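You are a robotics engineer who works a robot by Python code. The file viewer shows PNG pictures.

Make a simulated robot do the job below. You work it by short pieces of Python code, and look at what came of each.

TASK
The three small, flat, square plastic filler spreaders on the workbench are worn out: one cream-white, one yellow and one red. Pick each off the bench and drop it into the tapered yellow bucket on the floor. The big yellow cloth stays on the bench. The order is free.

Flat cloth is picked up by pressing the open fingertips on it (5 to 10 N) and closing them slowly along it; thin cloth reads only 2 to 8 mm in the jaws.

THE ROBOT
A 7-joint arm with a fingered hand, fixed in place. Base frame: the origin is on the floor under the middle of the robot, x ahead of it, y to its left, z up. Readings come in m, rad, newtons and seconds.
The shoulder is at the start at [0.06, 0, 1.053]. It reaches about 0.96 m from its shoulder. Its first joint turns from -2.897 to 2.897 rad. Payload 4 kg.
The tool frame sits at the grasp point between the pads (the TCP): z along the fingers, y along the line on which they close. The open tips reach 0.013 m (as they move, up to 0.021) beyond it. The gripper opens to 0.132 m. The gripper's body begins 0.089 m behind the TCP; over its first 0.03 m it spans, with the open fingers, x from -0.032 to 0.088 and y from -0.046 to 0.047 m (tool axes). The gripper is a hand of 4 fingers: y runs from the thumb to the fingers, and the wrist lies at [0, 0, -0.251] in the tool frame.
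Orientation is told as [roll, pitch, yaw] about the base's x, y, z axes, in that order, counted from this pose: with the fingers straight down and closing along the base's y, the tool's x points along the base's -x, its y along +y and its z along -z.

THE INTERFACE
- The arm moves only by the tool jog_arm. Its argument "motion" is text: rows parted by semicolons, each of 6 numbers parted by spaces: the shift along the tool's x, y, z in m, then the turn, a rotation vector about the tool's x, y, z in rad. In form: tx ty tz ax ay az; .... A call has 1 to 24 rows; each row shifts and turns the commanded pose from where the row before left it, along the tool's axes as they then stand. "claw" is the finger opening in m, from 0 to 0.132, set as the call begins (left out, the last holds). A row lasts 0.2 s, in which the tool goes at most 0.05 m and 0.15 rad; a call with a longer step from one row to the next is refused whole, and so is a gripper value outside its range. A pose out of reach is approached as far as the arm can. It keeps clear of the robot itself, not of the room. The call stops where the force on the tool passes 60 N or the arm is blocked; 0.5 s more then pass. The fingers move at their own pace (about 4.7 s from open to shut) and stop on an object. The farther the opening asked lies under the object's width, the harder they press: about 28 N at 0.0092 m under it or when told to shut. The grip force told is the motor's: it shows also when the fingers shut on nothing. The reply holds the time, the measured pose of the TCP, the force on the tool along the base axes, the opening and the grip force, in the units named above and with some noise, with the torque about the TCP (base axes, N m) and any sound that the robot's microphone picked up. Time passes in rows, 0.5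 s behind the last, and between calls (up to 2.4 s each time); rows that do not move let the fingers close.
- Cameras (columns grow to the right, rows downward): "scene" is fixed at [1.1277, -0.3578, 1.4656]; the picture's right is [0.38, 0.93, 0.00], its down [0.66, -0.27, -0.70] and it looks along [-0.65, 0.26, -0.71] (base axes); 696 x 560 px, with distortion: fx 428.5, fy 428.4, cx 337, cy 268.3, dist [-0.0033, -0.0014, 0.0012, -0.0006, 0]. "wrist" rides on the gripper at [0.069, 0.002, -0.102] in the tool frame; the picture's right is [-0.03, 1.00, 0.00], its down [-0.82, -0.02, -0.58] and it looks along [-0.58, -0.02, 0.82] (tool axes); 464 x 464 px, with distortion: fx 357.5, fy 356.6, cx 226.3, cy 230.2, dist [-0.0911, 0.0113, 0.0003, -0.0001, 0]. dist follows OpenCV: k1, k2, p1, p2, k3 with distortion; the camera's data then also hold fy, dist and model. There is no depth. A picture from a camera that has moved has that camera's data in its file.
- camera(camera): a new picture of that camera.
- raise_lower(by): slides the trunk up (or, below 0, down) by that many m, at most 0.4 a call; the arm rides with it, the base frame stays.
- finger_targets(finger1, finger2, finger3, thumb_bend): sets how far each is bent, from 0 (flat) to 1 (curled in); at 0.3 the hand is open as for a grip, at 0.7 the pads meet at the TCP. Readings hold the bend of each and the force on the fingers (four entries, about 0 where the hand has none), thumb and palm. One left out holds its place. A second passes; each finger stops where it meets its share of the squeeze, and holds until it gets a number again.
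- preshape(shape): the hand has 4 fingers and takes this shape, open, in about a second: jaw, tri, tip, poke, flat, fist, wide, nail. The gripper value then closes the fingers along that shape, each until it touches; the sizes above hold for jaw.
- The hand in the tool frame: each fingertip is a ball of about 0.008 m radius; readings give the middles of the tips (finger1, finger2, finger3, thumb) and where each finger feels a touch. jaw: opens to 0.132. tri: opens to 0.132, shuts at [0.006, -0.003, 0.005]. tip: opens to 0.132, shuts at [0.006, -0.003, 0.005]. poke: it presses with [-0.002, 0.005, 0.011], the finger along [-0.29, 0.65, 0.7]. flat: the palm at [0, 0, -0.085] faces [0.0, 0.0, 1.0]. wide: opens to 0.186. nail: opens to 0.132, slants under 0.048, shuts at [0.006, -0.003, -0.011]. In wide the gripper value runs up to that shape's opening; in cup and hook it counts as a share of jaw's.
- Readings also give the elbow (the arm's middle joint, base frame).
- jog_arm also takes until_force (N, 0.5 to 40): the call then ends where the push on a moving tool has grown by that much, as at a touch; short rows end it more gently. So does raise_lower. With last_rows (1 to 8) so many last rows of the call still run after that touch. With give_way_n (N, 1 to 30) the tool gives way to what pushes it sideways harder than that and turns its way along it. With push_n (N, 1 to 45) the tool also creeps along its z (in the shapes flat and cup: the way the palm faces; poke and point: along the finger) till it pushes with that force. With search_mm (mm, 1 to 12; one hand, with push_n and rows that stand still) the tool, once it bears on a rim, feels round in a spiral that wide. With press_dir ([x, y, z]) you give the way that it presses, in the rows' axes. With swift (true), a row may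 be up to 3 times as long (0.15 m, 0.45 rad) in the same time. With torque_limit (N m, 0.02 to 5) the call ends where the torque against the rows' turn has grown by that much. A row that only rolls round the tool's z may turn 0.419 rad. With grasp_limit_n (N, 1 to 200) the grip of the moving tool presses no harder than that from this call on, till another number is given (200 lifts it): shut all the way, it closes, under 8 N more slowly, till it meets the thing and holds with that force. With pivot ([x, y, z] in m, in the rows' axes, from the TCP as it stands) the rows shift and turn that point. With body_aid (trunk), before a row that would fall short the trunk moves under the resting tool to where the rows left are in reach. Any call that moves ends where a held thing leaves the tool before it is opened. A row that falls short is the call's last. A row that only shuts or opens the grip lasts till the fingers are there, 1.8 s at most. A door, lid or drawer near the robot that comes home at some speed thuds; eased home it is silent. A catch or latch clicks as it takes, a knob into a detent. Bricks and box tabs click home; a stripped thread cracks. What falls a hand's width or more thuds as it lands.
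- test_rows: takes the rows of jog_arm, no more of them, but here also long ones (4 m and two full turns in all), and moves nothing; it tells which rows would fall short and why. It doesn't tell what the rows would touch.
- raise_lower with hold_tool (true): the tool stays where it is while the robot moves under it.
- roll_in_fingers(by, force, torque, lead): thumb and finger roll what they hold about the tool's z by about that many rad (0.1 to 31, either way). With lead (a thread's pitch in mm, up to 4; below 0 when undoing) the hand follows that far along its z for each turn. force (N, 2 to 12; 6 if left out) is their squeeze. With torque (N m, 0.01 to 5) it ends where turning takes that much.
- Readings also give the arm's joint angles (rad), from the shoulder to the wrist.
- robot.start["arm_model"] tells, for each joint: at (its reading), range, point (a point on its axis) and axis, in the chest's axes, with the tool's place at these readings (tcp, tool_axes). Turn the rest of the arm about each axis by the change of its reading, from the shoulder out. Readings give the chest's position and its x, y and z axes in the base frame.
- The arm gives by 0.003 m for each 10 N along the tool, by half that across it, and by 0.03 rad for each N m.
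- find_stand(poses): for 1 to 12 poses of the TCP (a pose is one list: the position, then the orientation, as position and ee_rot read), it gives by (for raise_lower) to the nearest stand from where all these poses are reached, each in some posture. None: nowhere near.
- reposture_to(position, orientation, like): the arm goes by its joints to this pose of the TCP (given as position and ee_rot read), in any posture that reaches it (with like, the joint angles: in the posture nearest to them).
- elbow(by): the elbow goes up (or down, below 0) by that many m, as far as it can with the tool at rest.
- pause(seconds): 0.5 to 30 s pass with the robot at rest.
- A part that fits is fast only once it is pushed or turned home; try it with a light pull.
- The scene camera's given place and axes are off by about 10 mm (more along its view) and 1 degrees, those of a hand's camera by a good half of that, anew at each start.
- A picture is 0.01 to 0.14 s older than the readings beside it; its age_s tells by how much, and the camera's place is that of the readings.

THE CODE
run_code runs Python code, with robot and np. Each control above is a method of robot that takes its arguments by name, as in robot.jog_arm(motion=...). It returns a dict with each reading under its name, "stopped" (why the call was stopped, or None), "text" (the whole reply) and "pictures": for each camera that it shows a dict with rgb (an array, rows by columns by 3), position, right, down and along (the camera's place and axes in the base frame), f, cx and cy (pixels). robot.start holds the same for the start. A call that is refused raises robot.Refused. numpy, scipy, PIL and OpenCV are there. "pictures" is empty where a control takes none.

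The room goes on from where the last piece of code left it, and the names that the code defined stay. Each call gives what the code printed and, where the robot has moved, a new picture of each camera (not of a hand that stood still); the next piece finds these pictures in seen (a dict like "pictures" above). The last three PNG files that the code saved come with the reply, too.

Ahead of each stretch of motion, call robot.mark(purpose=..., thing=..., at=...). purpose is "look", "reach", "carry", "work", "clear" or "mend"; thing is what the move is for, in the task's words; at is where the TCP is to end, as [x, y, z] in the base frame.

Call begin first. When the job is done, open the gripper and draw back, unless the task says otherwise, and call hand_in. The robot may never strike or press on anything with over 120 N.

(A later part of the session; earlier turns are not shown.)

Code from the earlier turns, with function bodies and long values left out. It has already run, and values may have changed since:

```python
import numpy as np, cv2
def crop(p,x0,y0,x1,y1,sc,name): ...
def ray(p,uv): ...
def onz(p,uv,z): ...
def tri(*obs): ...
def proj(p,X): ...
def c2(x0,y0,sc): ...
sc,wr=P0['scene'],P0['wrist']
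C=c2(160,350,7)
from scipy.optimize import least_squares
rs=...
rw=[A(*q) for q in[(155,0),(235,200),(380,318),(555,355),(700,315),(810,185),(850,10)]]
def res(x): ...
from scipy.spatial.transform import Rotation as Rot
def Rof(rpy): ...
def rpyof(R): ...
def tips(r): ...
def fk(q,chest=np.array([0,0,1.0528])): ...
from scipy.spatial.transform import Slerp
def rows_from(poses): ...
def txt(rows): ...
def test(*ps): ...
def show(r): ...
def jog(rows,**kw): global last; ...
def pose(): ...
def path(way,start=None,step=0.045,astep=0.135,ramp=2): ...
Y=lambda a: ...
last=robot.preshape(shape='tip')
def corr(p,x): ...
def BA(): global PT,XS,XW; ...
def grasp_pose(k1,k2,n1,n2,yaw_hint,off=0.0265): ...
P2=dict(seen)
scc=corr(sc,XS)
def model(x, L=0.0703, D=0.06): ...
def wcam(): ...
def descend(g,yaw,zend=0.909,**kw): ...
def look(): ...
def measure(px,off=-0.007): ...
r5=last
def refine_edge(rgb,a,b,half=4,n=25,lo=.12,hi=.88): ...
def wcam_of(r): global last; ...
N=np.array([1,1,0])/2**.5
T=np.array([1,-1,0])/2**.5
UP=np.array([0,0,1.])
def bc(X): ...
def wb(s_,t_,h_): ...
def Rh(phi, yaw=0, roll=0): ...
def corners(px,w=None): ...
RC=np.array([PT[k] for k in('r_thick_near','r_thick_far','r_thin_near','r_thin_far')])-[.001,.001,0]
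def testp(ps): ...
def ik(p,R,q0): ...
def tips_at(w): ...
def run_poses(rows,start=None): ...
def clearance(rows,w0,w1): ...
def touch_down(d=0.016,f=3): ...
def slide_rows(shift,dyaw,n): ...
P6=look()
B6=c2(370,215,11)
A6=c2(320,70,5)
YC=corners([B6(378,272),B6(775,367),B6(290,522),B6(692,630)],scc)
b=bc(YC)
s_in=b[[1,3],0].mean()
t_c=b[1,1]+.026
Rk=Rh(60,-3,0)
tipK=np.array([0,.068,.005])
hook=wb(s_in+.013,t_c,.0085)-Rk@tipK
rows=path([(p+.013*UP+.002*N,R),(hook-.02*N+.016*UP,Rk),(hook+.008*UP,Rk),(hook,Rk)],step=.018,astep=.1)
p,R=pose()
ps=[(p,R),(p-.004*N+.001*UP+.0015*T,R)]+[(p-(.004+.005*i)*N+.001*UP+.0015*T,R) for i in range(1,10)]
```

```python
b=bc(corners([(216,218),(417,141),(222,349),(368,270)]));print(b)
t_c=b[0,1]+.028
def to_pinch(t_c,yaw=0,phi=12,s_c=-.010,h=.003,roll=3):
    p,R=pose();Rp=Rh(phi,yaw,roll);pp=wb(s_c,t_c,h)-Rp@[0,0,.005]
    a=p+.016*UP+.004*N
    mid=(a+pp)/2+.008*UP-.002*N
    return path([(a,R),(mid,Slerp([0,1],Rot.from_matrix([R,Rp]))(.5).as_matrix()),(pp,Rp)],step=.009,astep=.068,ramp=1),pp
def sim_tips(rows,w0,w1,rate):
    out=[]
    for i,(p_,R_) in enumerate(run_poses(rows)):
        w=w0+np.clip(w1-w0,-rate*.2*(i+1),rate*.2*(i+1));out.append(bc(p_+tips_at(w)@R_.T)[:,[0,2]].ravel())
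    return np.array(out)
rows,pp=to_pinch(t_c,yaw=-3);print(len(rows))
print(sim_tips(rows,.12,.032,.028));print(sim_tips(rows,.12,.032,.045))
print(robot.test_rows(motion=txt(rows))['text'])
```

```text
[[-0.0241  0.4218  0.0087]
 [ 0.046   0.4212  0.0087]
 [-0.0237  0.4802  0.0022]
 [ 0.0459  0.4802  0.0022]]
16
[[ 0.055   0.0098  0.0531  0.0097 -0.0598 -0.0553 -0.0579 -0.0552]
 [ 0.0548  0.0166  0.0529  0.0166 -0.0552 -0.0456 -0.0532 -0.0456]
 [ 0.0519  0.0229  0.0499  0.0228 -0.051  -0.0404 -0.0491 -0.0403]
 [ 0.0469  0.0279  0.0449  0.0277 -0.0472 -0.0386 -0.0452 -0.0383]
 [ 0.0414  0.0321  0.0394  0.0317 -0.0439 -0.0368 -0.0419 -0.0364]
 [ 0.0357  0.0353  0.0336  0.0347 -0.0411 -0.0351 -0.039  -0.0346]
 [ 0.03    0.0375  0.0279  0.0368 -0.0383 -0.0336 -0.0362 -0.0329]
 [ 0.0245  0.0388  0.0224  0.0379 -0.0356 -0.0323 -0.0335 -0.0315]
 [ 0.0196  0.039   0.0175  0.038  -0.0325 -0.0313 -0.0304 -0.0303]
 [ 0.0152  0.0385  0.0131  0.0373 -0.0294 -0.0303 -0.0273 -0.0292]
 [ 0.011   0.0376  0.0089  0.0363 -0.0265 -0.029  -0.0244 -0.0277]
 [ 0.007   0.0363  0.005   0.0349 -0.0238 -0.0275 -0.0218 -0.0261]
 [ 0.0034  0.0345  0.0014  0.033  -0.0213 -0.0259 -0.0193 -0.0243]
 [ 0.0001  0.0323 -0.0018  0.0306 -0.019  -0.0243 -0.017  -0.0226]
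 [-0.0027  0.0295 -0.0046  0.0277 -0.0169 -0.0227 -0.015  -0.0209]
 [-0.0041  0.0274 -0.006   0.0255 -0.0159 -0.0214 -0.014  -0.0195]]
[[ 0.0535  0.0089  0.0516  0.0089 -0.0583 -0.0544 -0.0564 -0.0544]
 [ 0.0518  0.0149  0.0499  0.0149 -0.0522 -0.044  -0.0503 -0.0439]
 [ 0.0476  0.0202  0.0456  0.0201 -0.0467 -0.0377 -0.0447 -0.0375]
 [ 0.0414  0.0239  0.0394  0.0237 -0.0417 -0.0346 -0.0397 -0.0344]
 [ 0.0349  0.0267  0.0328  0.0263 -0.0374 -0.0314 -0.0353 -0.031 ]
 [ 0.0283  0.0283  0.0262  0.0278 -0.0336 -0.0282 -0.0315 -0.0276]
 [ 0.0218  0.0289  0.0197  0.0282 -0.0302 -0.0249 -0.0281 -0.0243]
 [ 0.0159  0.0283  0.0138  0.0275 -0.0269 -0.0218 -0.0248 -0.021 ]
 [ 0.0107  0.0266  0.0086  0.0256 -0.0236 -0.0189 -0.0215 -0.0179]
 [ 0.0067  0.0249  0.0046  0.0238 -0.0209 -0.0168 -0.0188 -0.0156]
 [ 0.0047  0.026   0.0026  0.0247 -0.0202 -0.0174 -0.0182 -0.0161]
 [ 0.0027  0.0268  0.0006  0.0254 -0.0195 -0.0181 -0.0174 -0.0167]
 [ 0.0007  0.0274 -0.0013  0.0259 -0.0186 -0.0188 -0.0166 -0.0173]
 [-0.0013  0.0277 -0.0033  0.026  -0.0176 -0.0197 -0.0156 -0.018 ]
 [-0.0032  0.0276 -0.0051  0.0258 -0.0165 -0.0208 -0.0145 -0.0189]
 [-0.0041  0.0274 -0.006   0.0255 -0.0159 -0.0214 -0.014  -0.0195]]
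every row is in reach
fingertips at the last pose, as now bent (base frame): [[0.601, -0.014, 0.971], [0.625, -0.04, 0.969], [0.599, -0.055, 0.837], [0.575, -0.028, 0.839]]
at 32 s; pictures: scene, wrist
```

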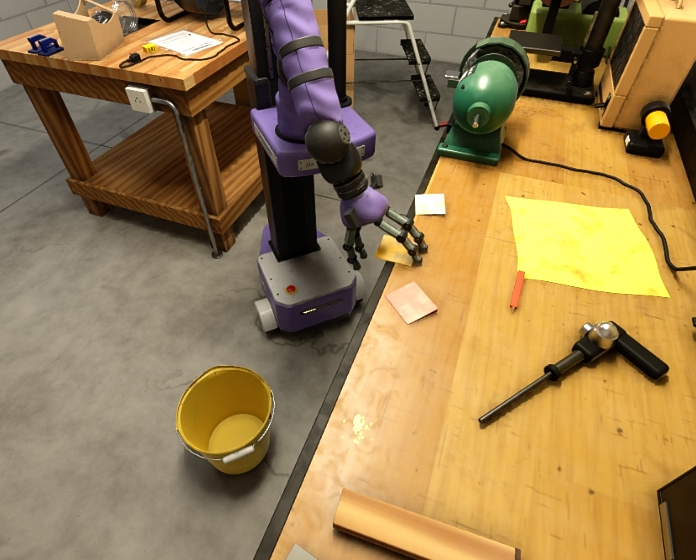

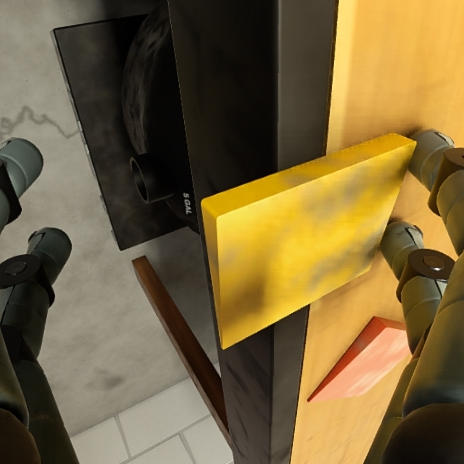

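```python
def to_pinch(t_c,yaw=0,phi=12,s_c=-.011,h=.003,roll=3,back=N):
    p,R=pose();Rp=Rh(phi,yaw,roll);pp=wb(s_c,t_c,h)-Rp@[0,0,.005]
    a=p+.012*UP+.006*back
    mid=(a+pp)/2+.010*UP-.003*N
    return rows_from([(p,R),(a,R)])+path([(mid,Slerp([0,1],Rot.from_matrix([R,Rp]))(.5).as_matrix()),(pp,Rp)],start=(a,R),step=.012,astep=.068,ramp=1),pp
rows,pp=to_pinch(t_c,yaw=-3);print(len(rows),sim_tips(rows,.12,.032,.035)[:5])
robot.mark(purpose='reach',thing='yellow filler spreader',at=list(pp))
show(jog(rows,claw=.032));print(bc(tips(last)))
```

```text
15 [[ 0.0592  0.0173  0.0573  0.0173 -0.0544 -0.047  -0.0525 -0.047 ]
 [ 0.0543  0.0195  0.0523  0.0194 -0.0513 -0.0448 -0.0493 -0.0447]
 [ 0.0475  0.025   0.0455  0.0247 -0.048  -0.042  -0.046  -0.0417]
 [ 0.0409  0.0296  0.0388  0.0292 -0.0448 -0.039  -0.0427 -0.0386]
 [ 0.0345  0.0332  0.0324  0.0327 -0.0414 -0.036  -0.0394 -0.0355]]
clock 35.1
stopped None
position [0.5966, -0.0379, 0.9058]
ee_rot [1.362, 0.052, -0.842]
wrist_force [0.6, 0.0, 0.4]
width 0.0312
grip_force 0.1
finger forces [0.0, 0.0, 0.0, 0.1, 0.1, 0.1]
fingertips [[0.0184, 0.0237, 0.0048], [-0.0178, 0.0227, 0.0054], [-0.0181, -0.0247, 0.0046], [0.0179, -0.024, 0.005]]
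joint angles [1.443, 1.501, 1.243, 2.084, 0.761, 0.145, -2.405]
  > joints allow a turn about the tool's z of: [5.934, -2.618]
[[-0.0052  0.432   0.0286]
 [-0.0069  0.4681  0.0256]
 [-0.0173  0.4654 -0.0205]
 [-0.0148  0.4295 -0.0181]]
at 35 s; pictures: scene, wrist
```

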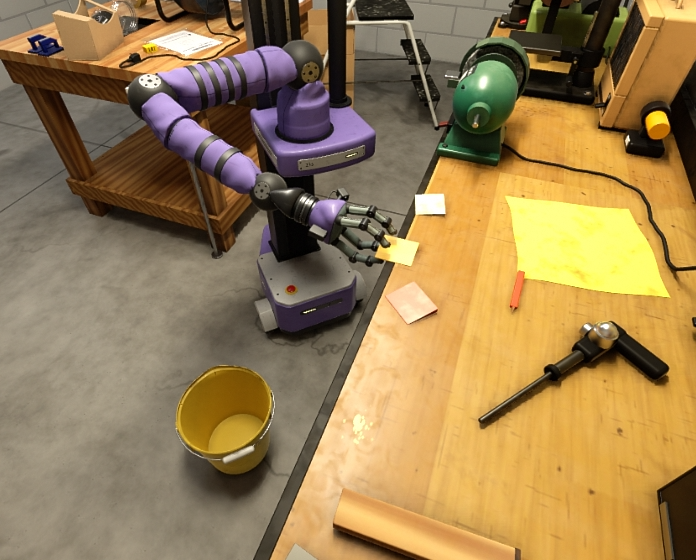

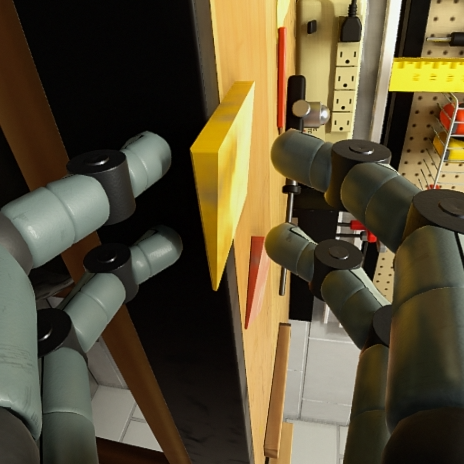

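```python
robot.mark(purpose='reach',thing='yellow filler spreader',at=list(last['position']))
show(jog([np.zeros(6)],claw=0.0,grasp_limit_n=10));print(bc(tips(last)))
```

```text
clock 37.0
stopped None
position [0.5965, -0.0374, 0.906]
ee_rot [1.362, 0.053, -0.837]
wrist_force [0.3, 0.4, 0.3]
width 0.0009
grip_force 9.7
finger forces [9.3, 9.4, 8.2, 0.0, 10.2, 0.0]
fingertips [[0.0178, 0.0099, 0.0045], [-0.0186, 0.0069, 0.0053], [-0.018, -0.007, 0.0047], [0.0184, -0.0089, 0.0052]]
joint angles [1.443, 1.503, 1.243, 2.084, 0.761, 0.145, -2.407]
  > mean force: [0.09, -0.16, 0.21]
  > touch: [[0.0191, 0.0051, 0.0058], [-0.0183, 0.0011, 0.0058], [-0.0191, -0.0024, 0.0036], [0.0193, -0.0035, 0.0047]]
  > joints allow a turn about the tool's z of: [5.934, -2.618]
[[-0.0081  0.4313  0.0154]
 [-0.0099  0.4674  0.0104]
 [-0.0132  0.4659 -0.0031]
 [-0.0113  0.4295 -0.0031]]
at 37 s; pictures: scene, wrist
```

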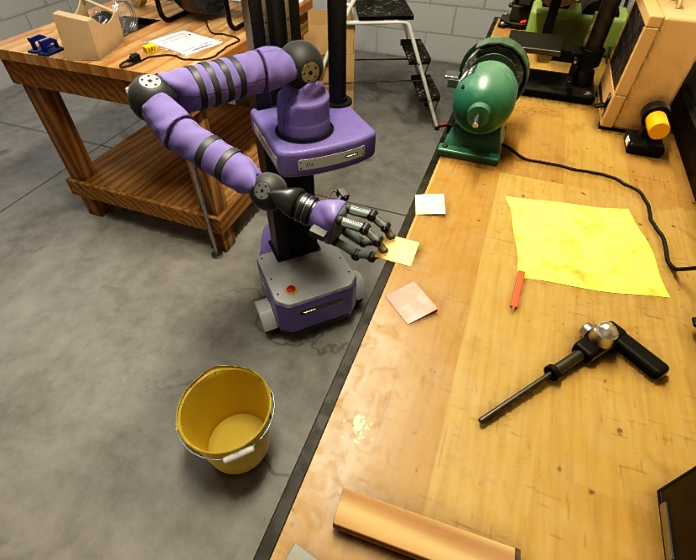

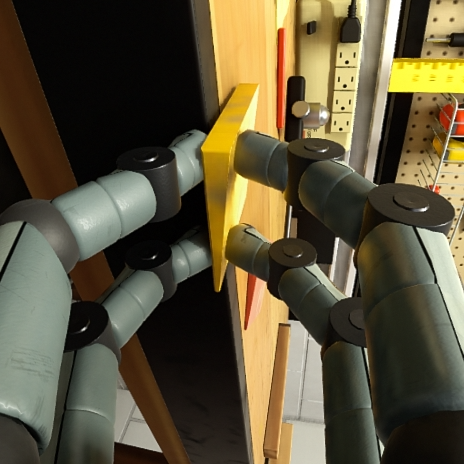

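```python
p,R=pose()
robot.mark(purpose='carry',thing='yellow filler spreader',at=list(p+.04*UP))
show(jog([np.r_[R.T@[0,0,d],0,0,0] for d in(0.006,0.012,0.014,0.008)]))
wrc=corr(wr,XW);w5=wcam_of(r5)
def res(x): return [np.linalg.norm(onz(scc,q,x[2])[:2]-x[:2])-x[3] for q in rs]+[np.linalg.norm(onz(wrc,q,x[2])[:2]-x[:2])-x[3] for q in rw]+[(x[2]-.26)*.3]
BK=least_squares(res,[0.44,-0.44,0.26,0.13]).x;print('rim',BK)
print('bottom',onz(scc,C(545,620),0.01))
rad=np.r_[BK[:2]-[.06,0],0];rad/=np.linalg.norm(rad);ax=np.cross([0,0,-1],rad)
for lean,z in((0.3,0.36),(0.3,0.34),(0.15,.38)):
    Rb=Rot.from_rotvec(ax*lean).as_matrix()@Rh(80,-10)
    pb=np.r_[BK[:2],z]-np.r_[(Rb@[0,0,.03])[:2],0]
    p,R=pose();sl=Slerp([0,1],Rot.from_matrix([R,Rb]))
    rows=path([(p-.13*N+.07*T,sl(.2).as_matrix()),(np.r_[pb[:2]+[.02,.05],.72],sl(.65).as_matrix()),(pb,Rb)],step=.048)
    print(len(rows),robot.test_rows(motion=txt(rows))['text'])
```

```text
clock 38.2
stopped None
position [0.5948, -0.0384, 0.9449]
ee_rot [1.361, 0.051, -0.841]
wrist_force [0.4, -0.7, -0.1]
width 0.0014
grip_force 9.9
finger forces [9.7, 8.9, 8.5, 0.0, 10.2, 0.0]
fingertips [[0.0184, 0.0111, 0.0056], [-0.0186, 0.0069, 0.0053], [-0.018, -0.007, 0.0047], [0.0173, -0.0079, 0.0046]]
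joint angles [1.454, 1.41, 1.293, 2.108, 0.789, 0.15, -2.335]
  > touch: [[0.019, 0.0049, 0.0058], [-0.0173, 0.0004, 0.0044], [-0.0185, -0.0031, 0.0037], [0.0181, -0.0029, 0.0045]]
  > joints allow a turn about the tool's z of: [5.76, -2.618]
rim [ 0.4364 -0.4287  0.2505  0.1339]
bottom [ 0.4261 -0.4303  0.01  ]
20 every row is in reach
fingertips at the last pose, as now bent (base frame): [[0.426, -0.405, 0.354], [0.443, -0.436, 0.363], [0.431, -0.445, 0.361], [0.412, -0.417, 0.35]]
21 every row is in reach
fingertips at the last pose, as now bent (base frame): [[0.426, -0.406, 0.334], [0.443, -0.436, 0.343], [0.431, -0.445, 0.34], [0.412, -0.417, 0.33]]
20 every row is in reach
fingertips at the last pose, as now bent (base frame): [[0.429, -0.408, 0.376], [0.446, -0.439, 0.38], [0.434, -0.448, 0.377], [0.414, -0.419, 0.372]]
at 38 s; pictures: scene, wrist
```

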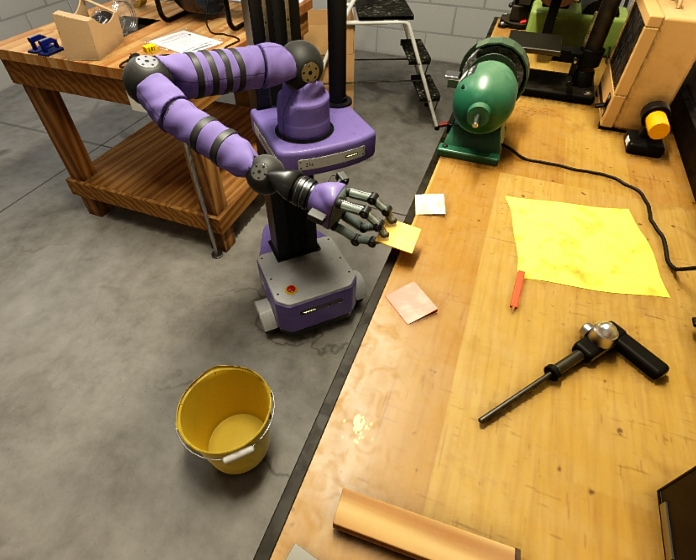

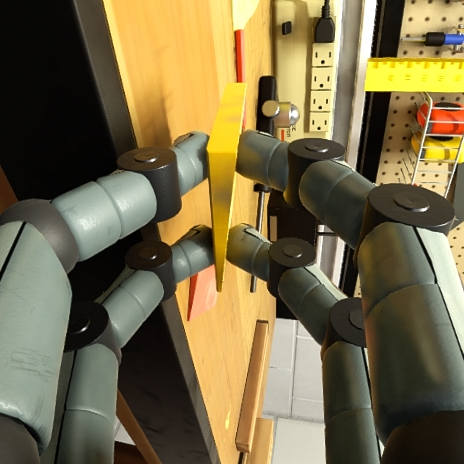

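```python
print('other table corners',[onz(scc,q,.85) for q in[(190,80),(0,48),(250,35)]],last['elbow'])
Rb=Rot.from_rotvec(ax*.3).as_matrix()@Rh(80,-10)
pb=np.array([.433,-.429,.34])-np.r_[(Rb@[0,0,.03])[:2],0]
def to_bucket(out=-.13*N+.07*T):
    p,R=pose();sl=Slerp([0,1],Rot.from_matrix([R,Rb]))
    return path([(p+out,sl(.2).as_matrix()),(np.r_[pb[:2]+[.02,.05],.72],sl(.65).as_matrix()),(pb,Rb)],step=.048)
rows=to_bucket()
print(np.array([bc(p_+R_@[0,0,.066]) for p_,R_ in run_poses(rows)[:5]]))
robot.mark(purpose='carry',thing='yellow filler spreader',at=list(pb))
show(jog(rows))
```

```text
other table corners [array([-0.4929, -0.2298,  0.85  ]), array([-1.1359, -0.8867,  0.85  ]), array([-0.8784,  0.0924,  0.85  ])] [0.1383, -0.3584, 1.1042]
[[ 0.0337  0.4587  0.0295]
 [ 0.0067  0.4748  0.0266]
 [-0.0346  0.4981  0.0223]
 [-0.0774  0.5197  0.0176]
 [-0.1218  0.5377  0.0065]]
clock 42.8
stopped None
position [0.4223, -0.4257, 0.3416]
ee_rot [0.205, -0.298, -0.966]
wrist_force [-0.5, -0.5, -0.3]
width 0.0014
grip_force 10.3
finger forces [9.8, 8.8, 8.3, 0.0, 10.2, 0.1]
fingertips [[0.0184, 0.0111, 0.0056], [-0.0186, 0.0069, 0.0053], [-0.018, -0.007, 0.0047], [0.0173, -0.0079, 0.0046]]
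joint angles [1.07, 2.009, 0.239, 0.745, 0.365, 0.143, -2.19]
  > touch: [[0.0196, 0.0057, 0.006], [-0.0187, 0.0017, 0.0046], [-0.0175, -0.0027, 0.0035], [0.0191, -0.0028, 0.0051]]
  > joints allow a turn about the tool's z of: [5.76, -1.745]
at 43 s; pictures: scene, wrist
```

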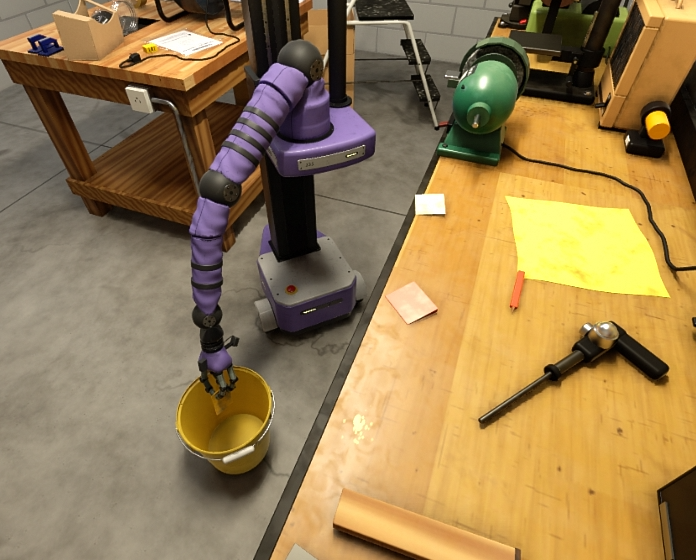

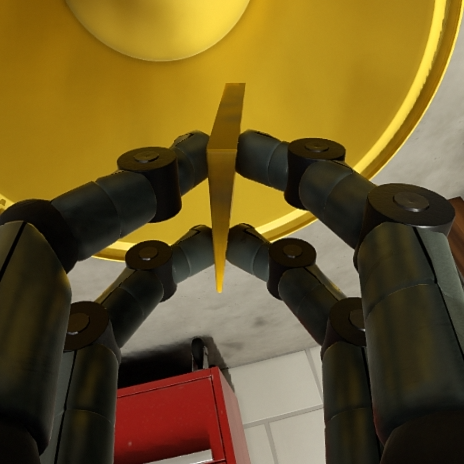

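```python
w=wcam();X=np.array([onz(w,q,.25) for q in[(437,10),(415,100),(370,165),(300,215),(110,245),(5,203)]])
cc=least_squares(lambda x:np.linalg.norm(X[:,:2]-x,axis=1)-.132,[.43,-.43]);print(cc.x,cc.fun)
assert np.linalg.norm(cc.x-[.433,-.429])<.03
robot.mark(purpose='clear',thing='yellow filler spreader',at=list(last['position']))
show(jog([np.zeros(6)],claw=.025))
P7=look();crop(P7['scene'],160,350,300,490,7,'c.png');crop(P7['scene'],360,180,480,340,7,'a.png')
```

```text
[ 0.4412 -0.4395] [ 0.0011  0.0026  0.0024 -0.0025 -0.0005  0.0049]
clock 44.2
stopped None
position [0.4222, -0.4258, 0.3427]
ee_rot [0.203, -0.3, -0.966]
wrist_force [-1.0, -0.1, 0.4]
width 0.0255
grip_force 0.0
finger forces [0.1, 0.0, 0.0, 0.0, 0.0, 0.0]
fingertips [[0.0184, 0.021, 0.0051], [-0.0184, 0.0203, 0.0054], [-0.0183, -0.0202, 0.0058], [0.0178, -0.0208, 0.0047]]
joint angles [1.07, 2.007, 0.241, 0.75, 0.363, 0.138, -2.19]
  > mean force: [-0.39, 0.03, 0.0]
  > joints allow a turn about the tool's z of: [5.76, -1.745]
  > heard: thud
at 44 s; pictures: scene, wrist, c.png, a.png
```

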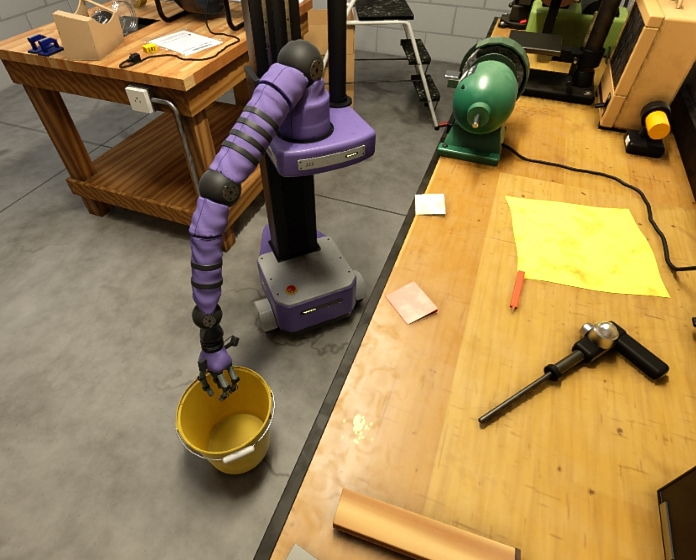

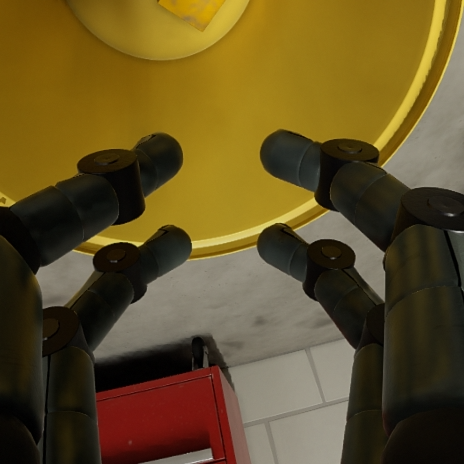

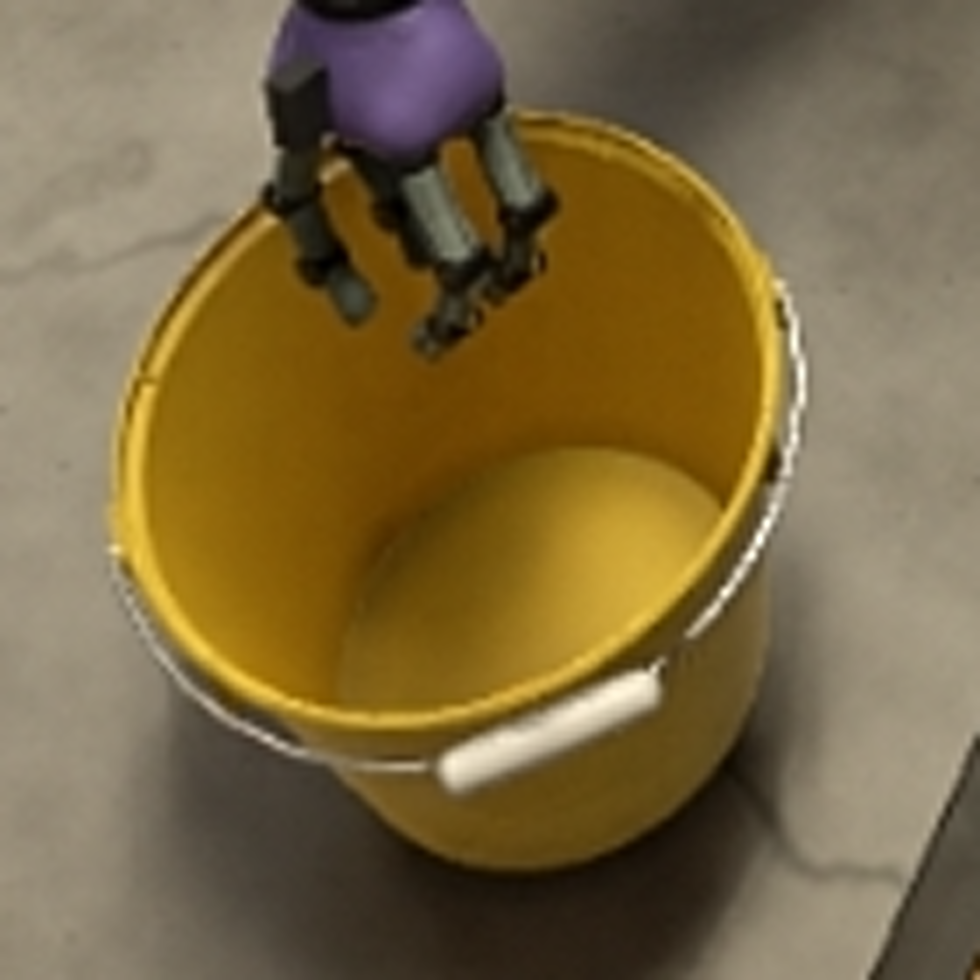

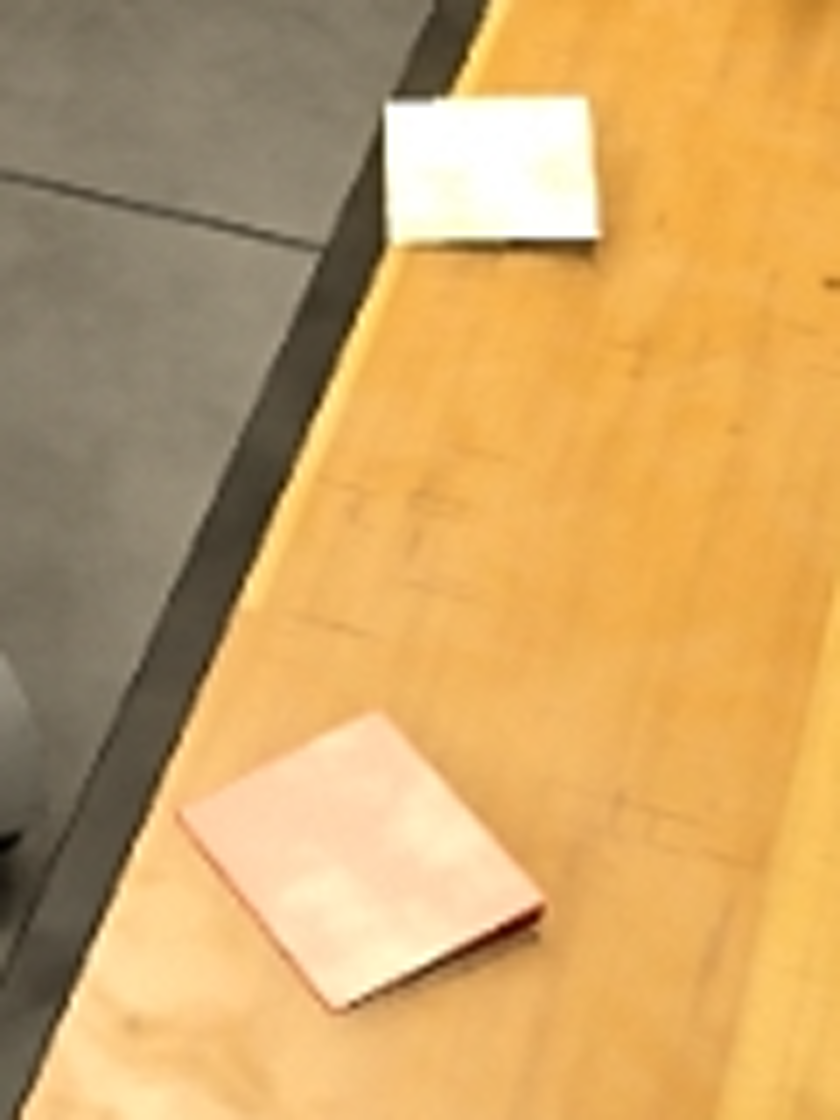

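```python
b=bc(RC);Rk=Rh(63,4,0);tipK=np.array([0,.074,.005])
u=np.array([np.cos(np.radians(4)),-np.sin(np.radians(4))])
m=b[1,:2]-.002*u
hook=wb(m[0],m[1],.008)-Rk@tipK
def from_bucket(hook,Rk,hover=.016):
    p,R=pose();sl=Slerp([0,1],Rot.from_matrix([R,Rk]));tt=bc(hook)[1]
    return path([(wb(-.31,(.6+tt)/2,-.2),sl(.55).as_matrix()),(wb(-.11,tt+.1*(.6-tt),.012),sl(.95).as_matrix()),(hook+(hover+.012)*UP-.035*N,Rk),(hook+hover*UP,Rk)],step=.048)
rows=from_bucket(hook,Rk)
cl=clearance(rows,.025,.132);print(len(rows),cl.min(0));t=robot.test_rows(motion=txt(rows))['text'];print(t)
assert cl.min()>.005 and t.startswith('every')
robot.mark(purpose='reach',thing='red filler spreader',at=list(hook+.016*UP))
show(jog(rows,claw=.132));print(bc(tips(last)))
P8=look();crop(P8['wrist'],164,80,464,340,4,'a.png')
```

```text
20 [0.0143 0.0143 0.0053 0.0078]
every row is in reach
fingertips at the last pose, as now bent (base frame): [[0.728, -0.055, 0.9], [0.755, -0.079, 0.9], [0.731, -0.106, 0.881], [0.704, -0.083, 0.881]]
clock 48.7
stopped None
position [0.7286, -0.0844, 0.8933]
ee_rot [0.473, -0.002, -0.717]
wrist_force [0.8, -0.5, 0.6]
width 0.131
grip_force 0.1
finger forces [0.1, 0.0, 0.0, 0.0, 0.1, 0.0]
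fingertips [[0.0177, 0.0743, 0.0048], [-0.0173, 0.0751, 0.0051], [-0.0181, -0.0739, 0.0048], [0.019, -0.0744, 0.0057]]
joint angles [0.384, 0.909, 0.199, 1.204, 0.356, 0.859, -1.342]
  > joints allow a turn about the tool's z of: [4.712, -2.269]
[[ 0.1116  0.5525  0.0225]
 [ 0.1149  0.5874  0.0227]
 [-0.0175  0.5974 -0.0449]
 [-0.0201  0.5603 -0.046 ]]
at 49 s; pictures: scene, wrist, a.png
```

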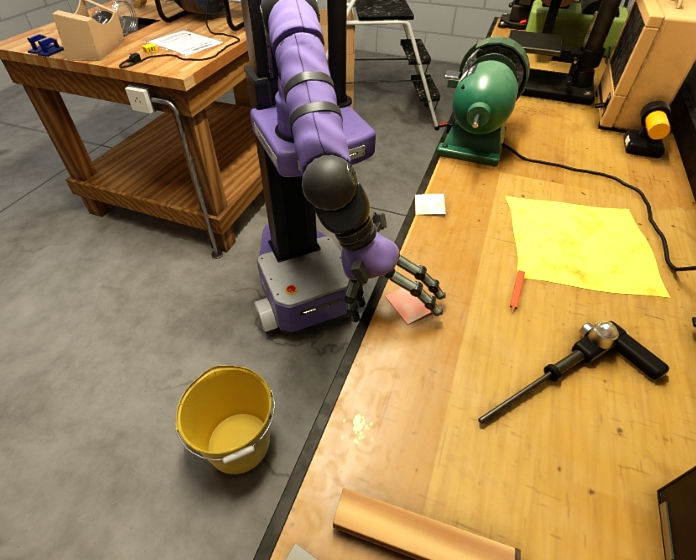

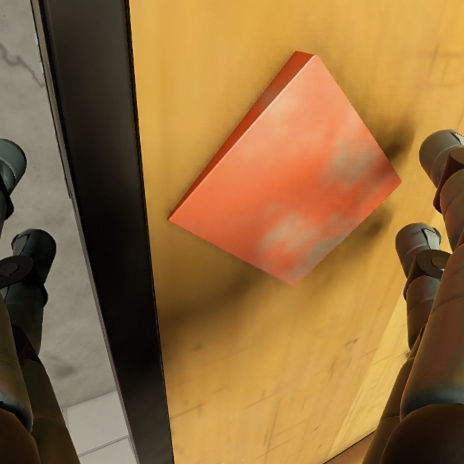

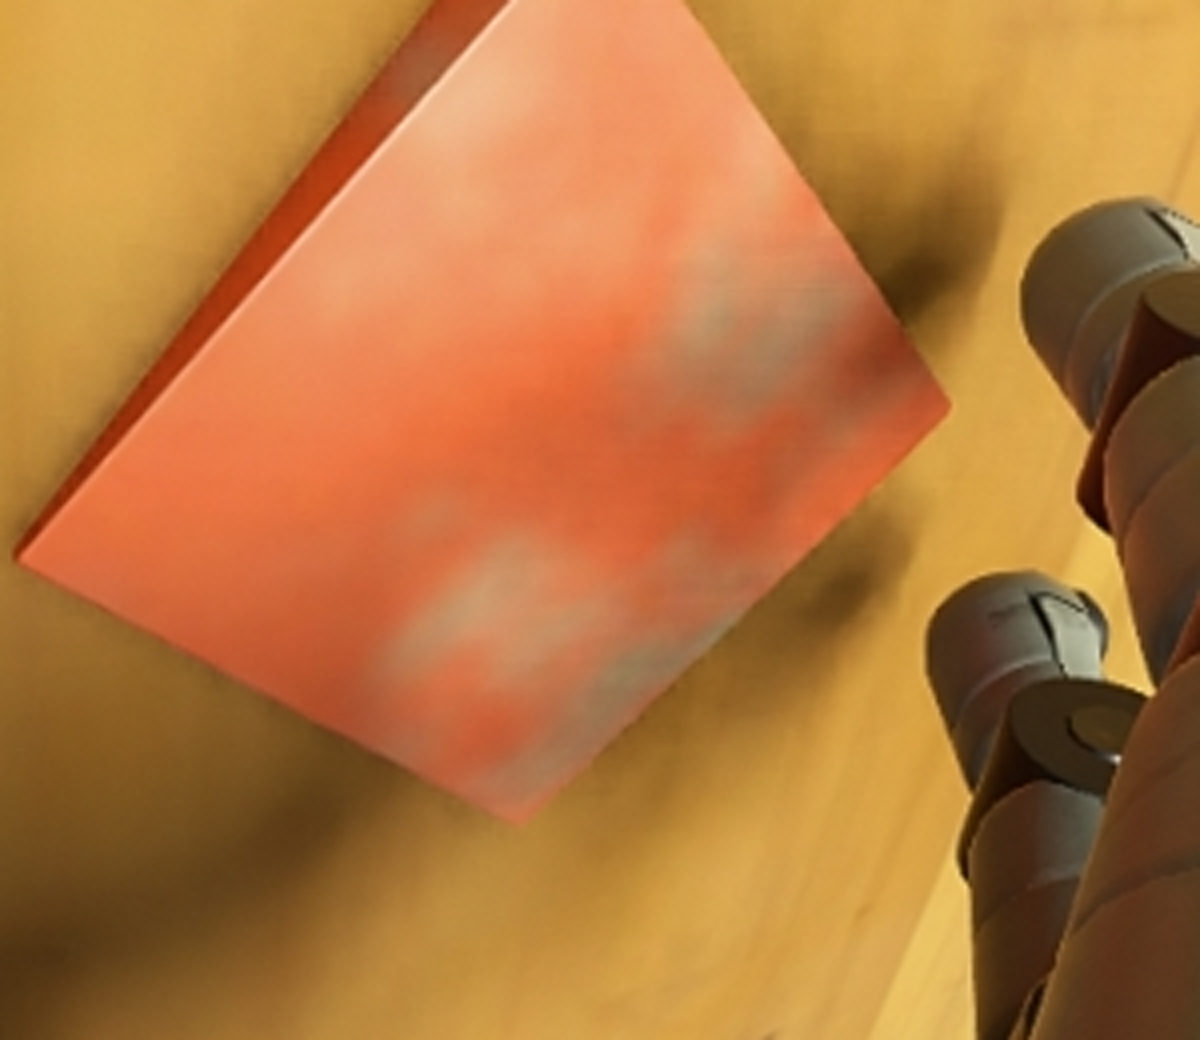

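```python
b=bc(corners([(316,54.5),(402,181),(168,220),(294,286.5)]));print(b)
def com(b): return b[:2].mean(0)*(1-.395)+b[2:].mean(0)*.395
assert np.abs(b-bc(RC)).max()<.004
m0=bc(tips(last)[:2].mean(0));m1=np.r_[b[1,:2]-.002*u,.0085]
pull=com(b)[0]-.012;m2=np.r_[b[1,:2]-.0084*u-[pull,0],.0085];print(com(b),m0,m1,m2)
p,R=pose();d=lambda m:p+wb(*m)-wb(*m0)
rows=path([(d(m1),R),(d(m1+[-.006,0,0]),R),(d(m2),R)],step=.005,ramp=0);print(len(rows))
robot.mark(purpose='work',thing='red filler spreader',at=list(d(m2)))
show(jog(rows,until_force=8));print(bc(tips(last)))
```

```text
[[0.0607 0.5226 0.0087]
 [0.1139 0.5679 0.0087]
 [0.0216 0.567  0.0022]
 [0.0749 0.6133 0.0022]]
[0.0719 0.563  0.0061] [0.1133 0.5699 0.0226] [0.1119 0.568  0.0085] [0.0456 0.5685 0.0085]
17
clock 52.4
stopped None
position [0.6805, -0.1301, 0.8823]
ee_rot [0.475, -0.004, -0.717]
wrist_force [-0.1, 0.2, -0.7]
width 0.1317
grip_force 0.0
finger forces [0.0, 0.1, 0.0, 0.0, 0.0, 0.1]
fingertips [[0.0177, 0.0743, 0.0048], [-0.0175, 0.0739, 0.0049], [-0.0181, -0.0739, 0.0048], [0.019, -0.0744, 0.0057]]
joint angles [0.524, 0.845, 0.241, 1.384, 0.377, 0.794, -1.48]
  > joints allow a turn about the tool's z of: [4.887, -2.443]
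[[ 0.0453  0.5507  0.0116]
 [ 0.0474  0.5859  0.0115]
 [-0.0838  0.5957 -0.056 ]
 [-0.0863  0.5587 -0.0572]]
at 52 s; pictures: scene, wrist
```

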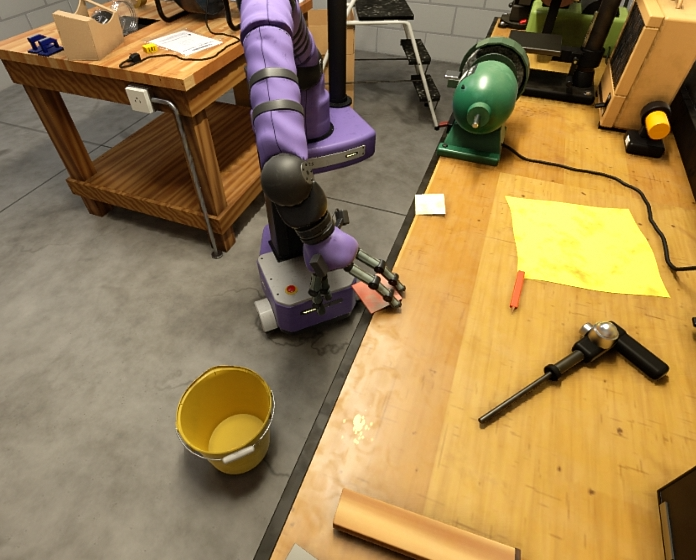

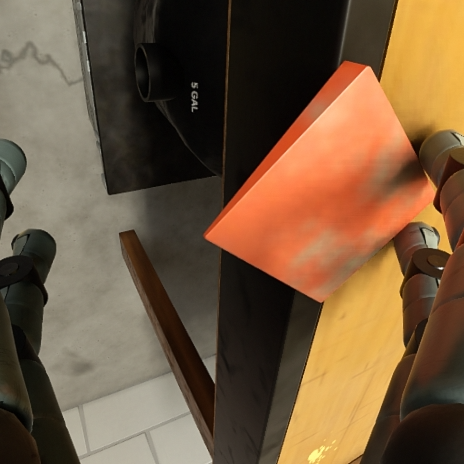

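```python
b=bc(corners([(370,65),(438,195),(205,238),(323,304)]));print(b,com(b))
def span(b,s_):
    ts=[]
    for i,j in((0,1),(1,3),(3,2),(2,0)):
        k=(s_-b[i,0])/(b[j,0]-b[i,0])
        if 0<=k<=1:ts.append(b[i,1]+k*(b[j,1]-b[i,1]))
    return min(ts),max(ts)
sp=span(b,-.012);print(sp)
rows,pp=to_pinch(np.mean(sp),yaw=0,phi=12,s_c=-.0105,h=.002,roll=2.5)
print(len(rows),sim_tips(rows,.132,.032,.035)[[0,1,2,3,-3,-1]]);t=robot.test_rows(motion=txt(rows))['text'];print(t)
assert t.startswith('every') and sp[1]-sp[0]>.048
robot.mark(purpose='reach',thing='red filler spreader',at=list(pp))
show(jog(rows,claw=.032));print(bc(tips(last)))
```

```text
[[ 0.0025  0.5216  0.0087]
 [ 0.0568  0.5686  0.0087]
 [-0.0381  0.5664  0.0022]
 [ 0.0163  0.6154  0.0022]] [0.0136 0.5632 0.0061]
(np.float64(0.5375720514680953), np.float64(0.5898380402088662))
16 [[ 0.048   0.0217  0.0504  0.0219 -0.0747 -0.0426 -0.0771 -0.0428]
 [ 0.0437  0.0238  0.046   0.0239 -0.0709 -0.0411 -0.0732 -0.0412]
 [ 0.0383  0.029   0.0404  0.0291 -0.0663 -0.0395 -0.0684 -0.0396]
 [ 0.033   0.0333  0.0349  0.0333 -0.0616 -0.0377 -0.0636 -0.0377]
 [-0.0043  0.0287 -0.0041  0.0274 -0.0191 -0.0202 -0.0193 -0.019 ]
 [-0.0055  0.0262 -0.0055  0.0247 -0.0155 -0.0222 -0.0155 -0.0207]]
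every row is in reach
fingertips at the last pose, as now bent (base frame): [[0.682, -0.094, 0.975], [0.707, -0.119, 0.973], [0.68, -0.136, 0.828], [0.654, -0.11, 0.829]]
clock 56.0
stopped None
position [0.6781, -0.1184, 0.9035]
ee_rot [1.357, 0.048, -0.78]
wrist_force [-0.1, 0.0, 1.0]
width 0.0313
grip_force 0.1
finger forces [0.0, 0.0, 0.1, 0.0, 0.0, 0.1]
fingertips [[0.0178, 0.0241, 0.0051], [-0.019, 0.0233, 0.0049], [-0.0182, -0.0239, 0.004], [0.0178, -0.0248, 0.0062]]
joint angles [1.136, 1.243, 0.869, 1.592, 0.935, 0.705, -2.325]
  > joints allow a turn about the tool's z of: [5.411, -2.094]
[[-0.0051  0.5465  0.0265]
 [-0.0052  0.5832  0.024 ]
 [-0.0161  0.5802 -0.0218]
 [-0.0144  0.5442 -0.0215]]
at 56 s; pictures: scene, wrist
```

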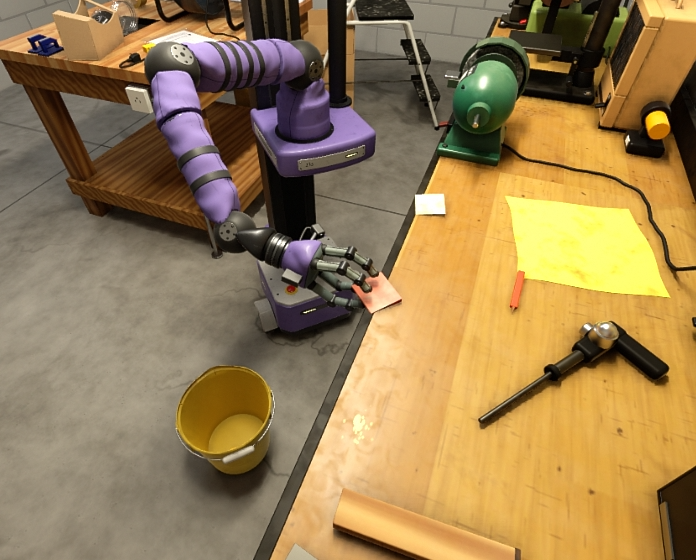

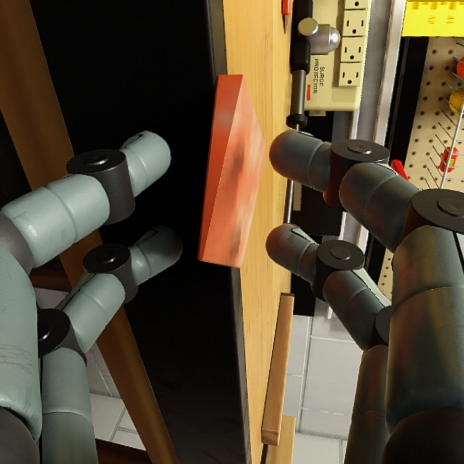

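```python
def pinch_lift(name):
    robot.mark(purpose='reach',thing=name,at=list(last['position']))
    show(jog([np.zeros(6)],claw=0.0,grasp_limit_n=10))
    ff=np.array(last['finger forces'])[[0,1,2,4]];assert ff.min()>2,ff
    p,R=pose()
    robot.mark(purpose='carry',thing=name,at=list(p+.04*UP))
    show(jog([np.r_[R.T@[0,0,d],0,0,0] for d in(0.006,0.012,0.014,0.008)]))
pinch_lift('red filler spreader')
```

```text
clock 58.2
stopped None
position [0.6781, -0.1182, 0.9035]
ee_rot [1.354, 0.05, -0.779]
wrist_force [0.4, -0.7, 0.7]
width 0.0032
grip_force 9.6
finger forces [8.4, 8.1, 7.9, 0.1, 8.0, 0.0]
fingertips [[0.018, 0.009, 0.0049], [-0.0181, 0.009, 0.0048], [-0.0186, -0.0068, 0.0041], [0.018, -0.0078, 0.0052]]
joint angles [1.136, 1.243, 0.869, 1.592, 0.935, 0.705, -2.325]
  > mean force: [0.14, 0.28, 0.59]
  > touch: [[0.0195, 0.0034, 0.0059], [-0.0179, 0.0018, 0.0058], [-0.0179, -0.0008, 0.0024], [0.0182, -0.0036, 0.0031]]
  > joints allow a turn about the tool's z of: [5.411, -2.094]
clock 59.4
stopped None
position [0.6772, -0.1188, 0.9417]
ee_rot [1.359, 0.052, -0.779]
wrist_force [0.4, -0.4, -1.1]
width 0.0033
grip_force 9.9
finger forces [8.0, 7.9, 8.0, 0.0, 8.3, 0.0]
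fingertips [[0.018, 0.009, 0.0049], [-0.0181, 0.009, 0.0048], [-0.0179, -0.0056, 0.0043], [0.0181, -0.0083, 0.0044]]
joint angles [1.152, 1.166, 0.894, 1.618, 0.946, 0.714, -2.267]
  > touch: [[0.0191, 0.0047, 0.0058], [-0.0179, 0.0012, 0.0053], [-0.0179, -0.0018, 0.0043], [0.019, -0.0019, 0.0039]]
  > joints allow a turn about the tool's z of: [5.411, -2.094]
at 59 s; pictures: scene, wrist
```

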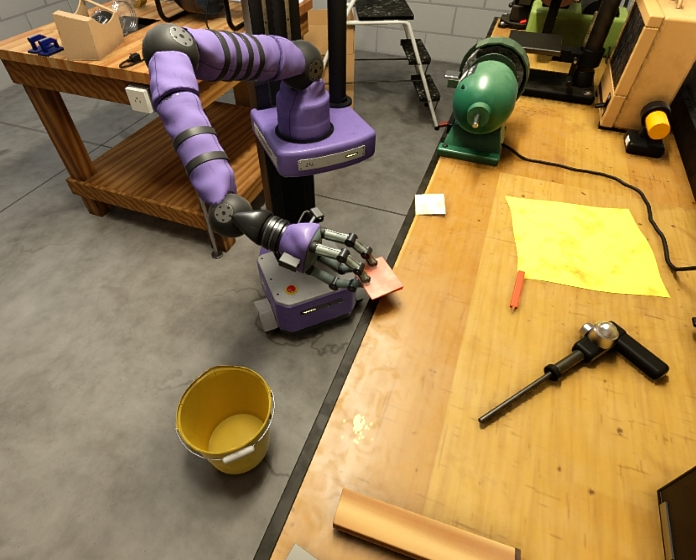

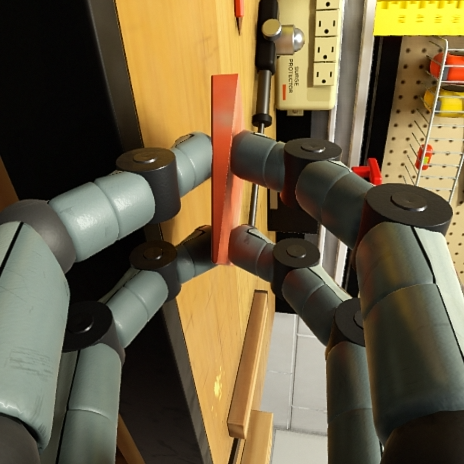

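```python
pb=np.array([.436,-.433,.342])-np.r_[(Rb@[0,0,.03])[:2],0]
def deliver(name,rows):
    t=robot.test_rows(motion=txt(rows))['text'];print(len(rows),t);assert t.startswith('every')
    robot.mark(purpose='carry',thing=name,at=list(pb))
    show(jog(rows))
    assert last['stopped'] is None and np.linalg.norm(pose()[0]-pb)<.02
    robot.mark(purpose='clear',thing=name,at=list(pb))
    show(jog([np.zeros(6)],claw=.025))
deliver('red filler spreader',to_bucket(-.14*N+.015*T))
P9=look();crop(P9['scene'],160,350,300,490,7,'c.png');crop(P9['scene'],400,180,460,230,16,'b.png')
```

```text
20 every row is in reach
fingertips at the last pose, as now bent (base frame): [[0.425, -0.411, 0.335], [0.444, -0.44, 0.345], [0.433, -0.448, 0.343], [0.412, -0.421, 0.332]]
clock 63.8
stopped None
position [0.4262, -0.4296, 0.3456]
ee_rot [0.211, -0.302, -0.971]
wrist_force [-0.2, -0.4, 0.5]
width 0.003
grip_force 10.2
finger forces [9.1, 7.5, 7.5, 0.0, 9.4, 0.0]
fingertips [[0.018, 0.009, 0.0049], [-0.0181, 0.009, 0.0048], [-0.0179, -0.0056, 0.0043], [0.0179, -0.0071, 0.0041]]
joint angles [1.037, 2.005, 0.171, 0.726, 0.62, 0.175, -2.36]
  > touch: [[0.0194, 0.0031, 0.006], [-0.0178, 0.0027, 0.0048], [-0.0188, -0.0011, 0.0039], [0.0187, -0.0022, 0.0042]]
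  > joints allow a turn about the tool's z of: [5.76, -1.745]
clock 65.2
stopped None
position [0.4263, -0.4296, 0.3454]
ee_rot [0.211, -0.302, -0.972]
wrist_force [0.3, -0.2, 0.8]
width 0.0235
grip_force 0.0
finger forces [0.0, 0.0, 0.1, 0.1, 0.0, 0.0]
fingertips [[0.0181, 0.0198, 0.0061], [-0.0173, 0.0204, 0.0048], [-0.0176, -0.0196, 0.0056], [0.0179, -0.0212, 0.005]]
joint angles [1.037, 2.005, 0.171, 0.724, 0.618, 0.175, -2.358]
  > mean force: [0.07, -0.06, -0.1]
  > joints allow a turn about the tool's z of: [5.76, -1.745]
  > heard: thud
at 65 s; pictures: scene, wrist, c.png, b.png
```

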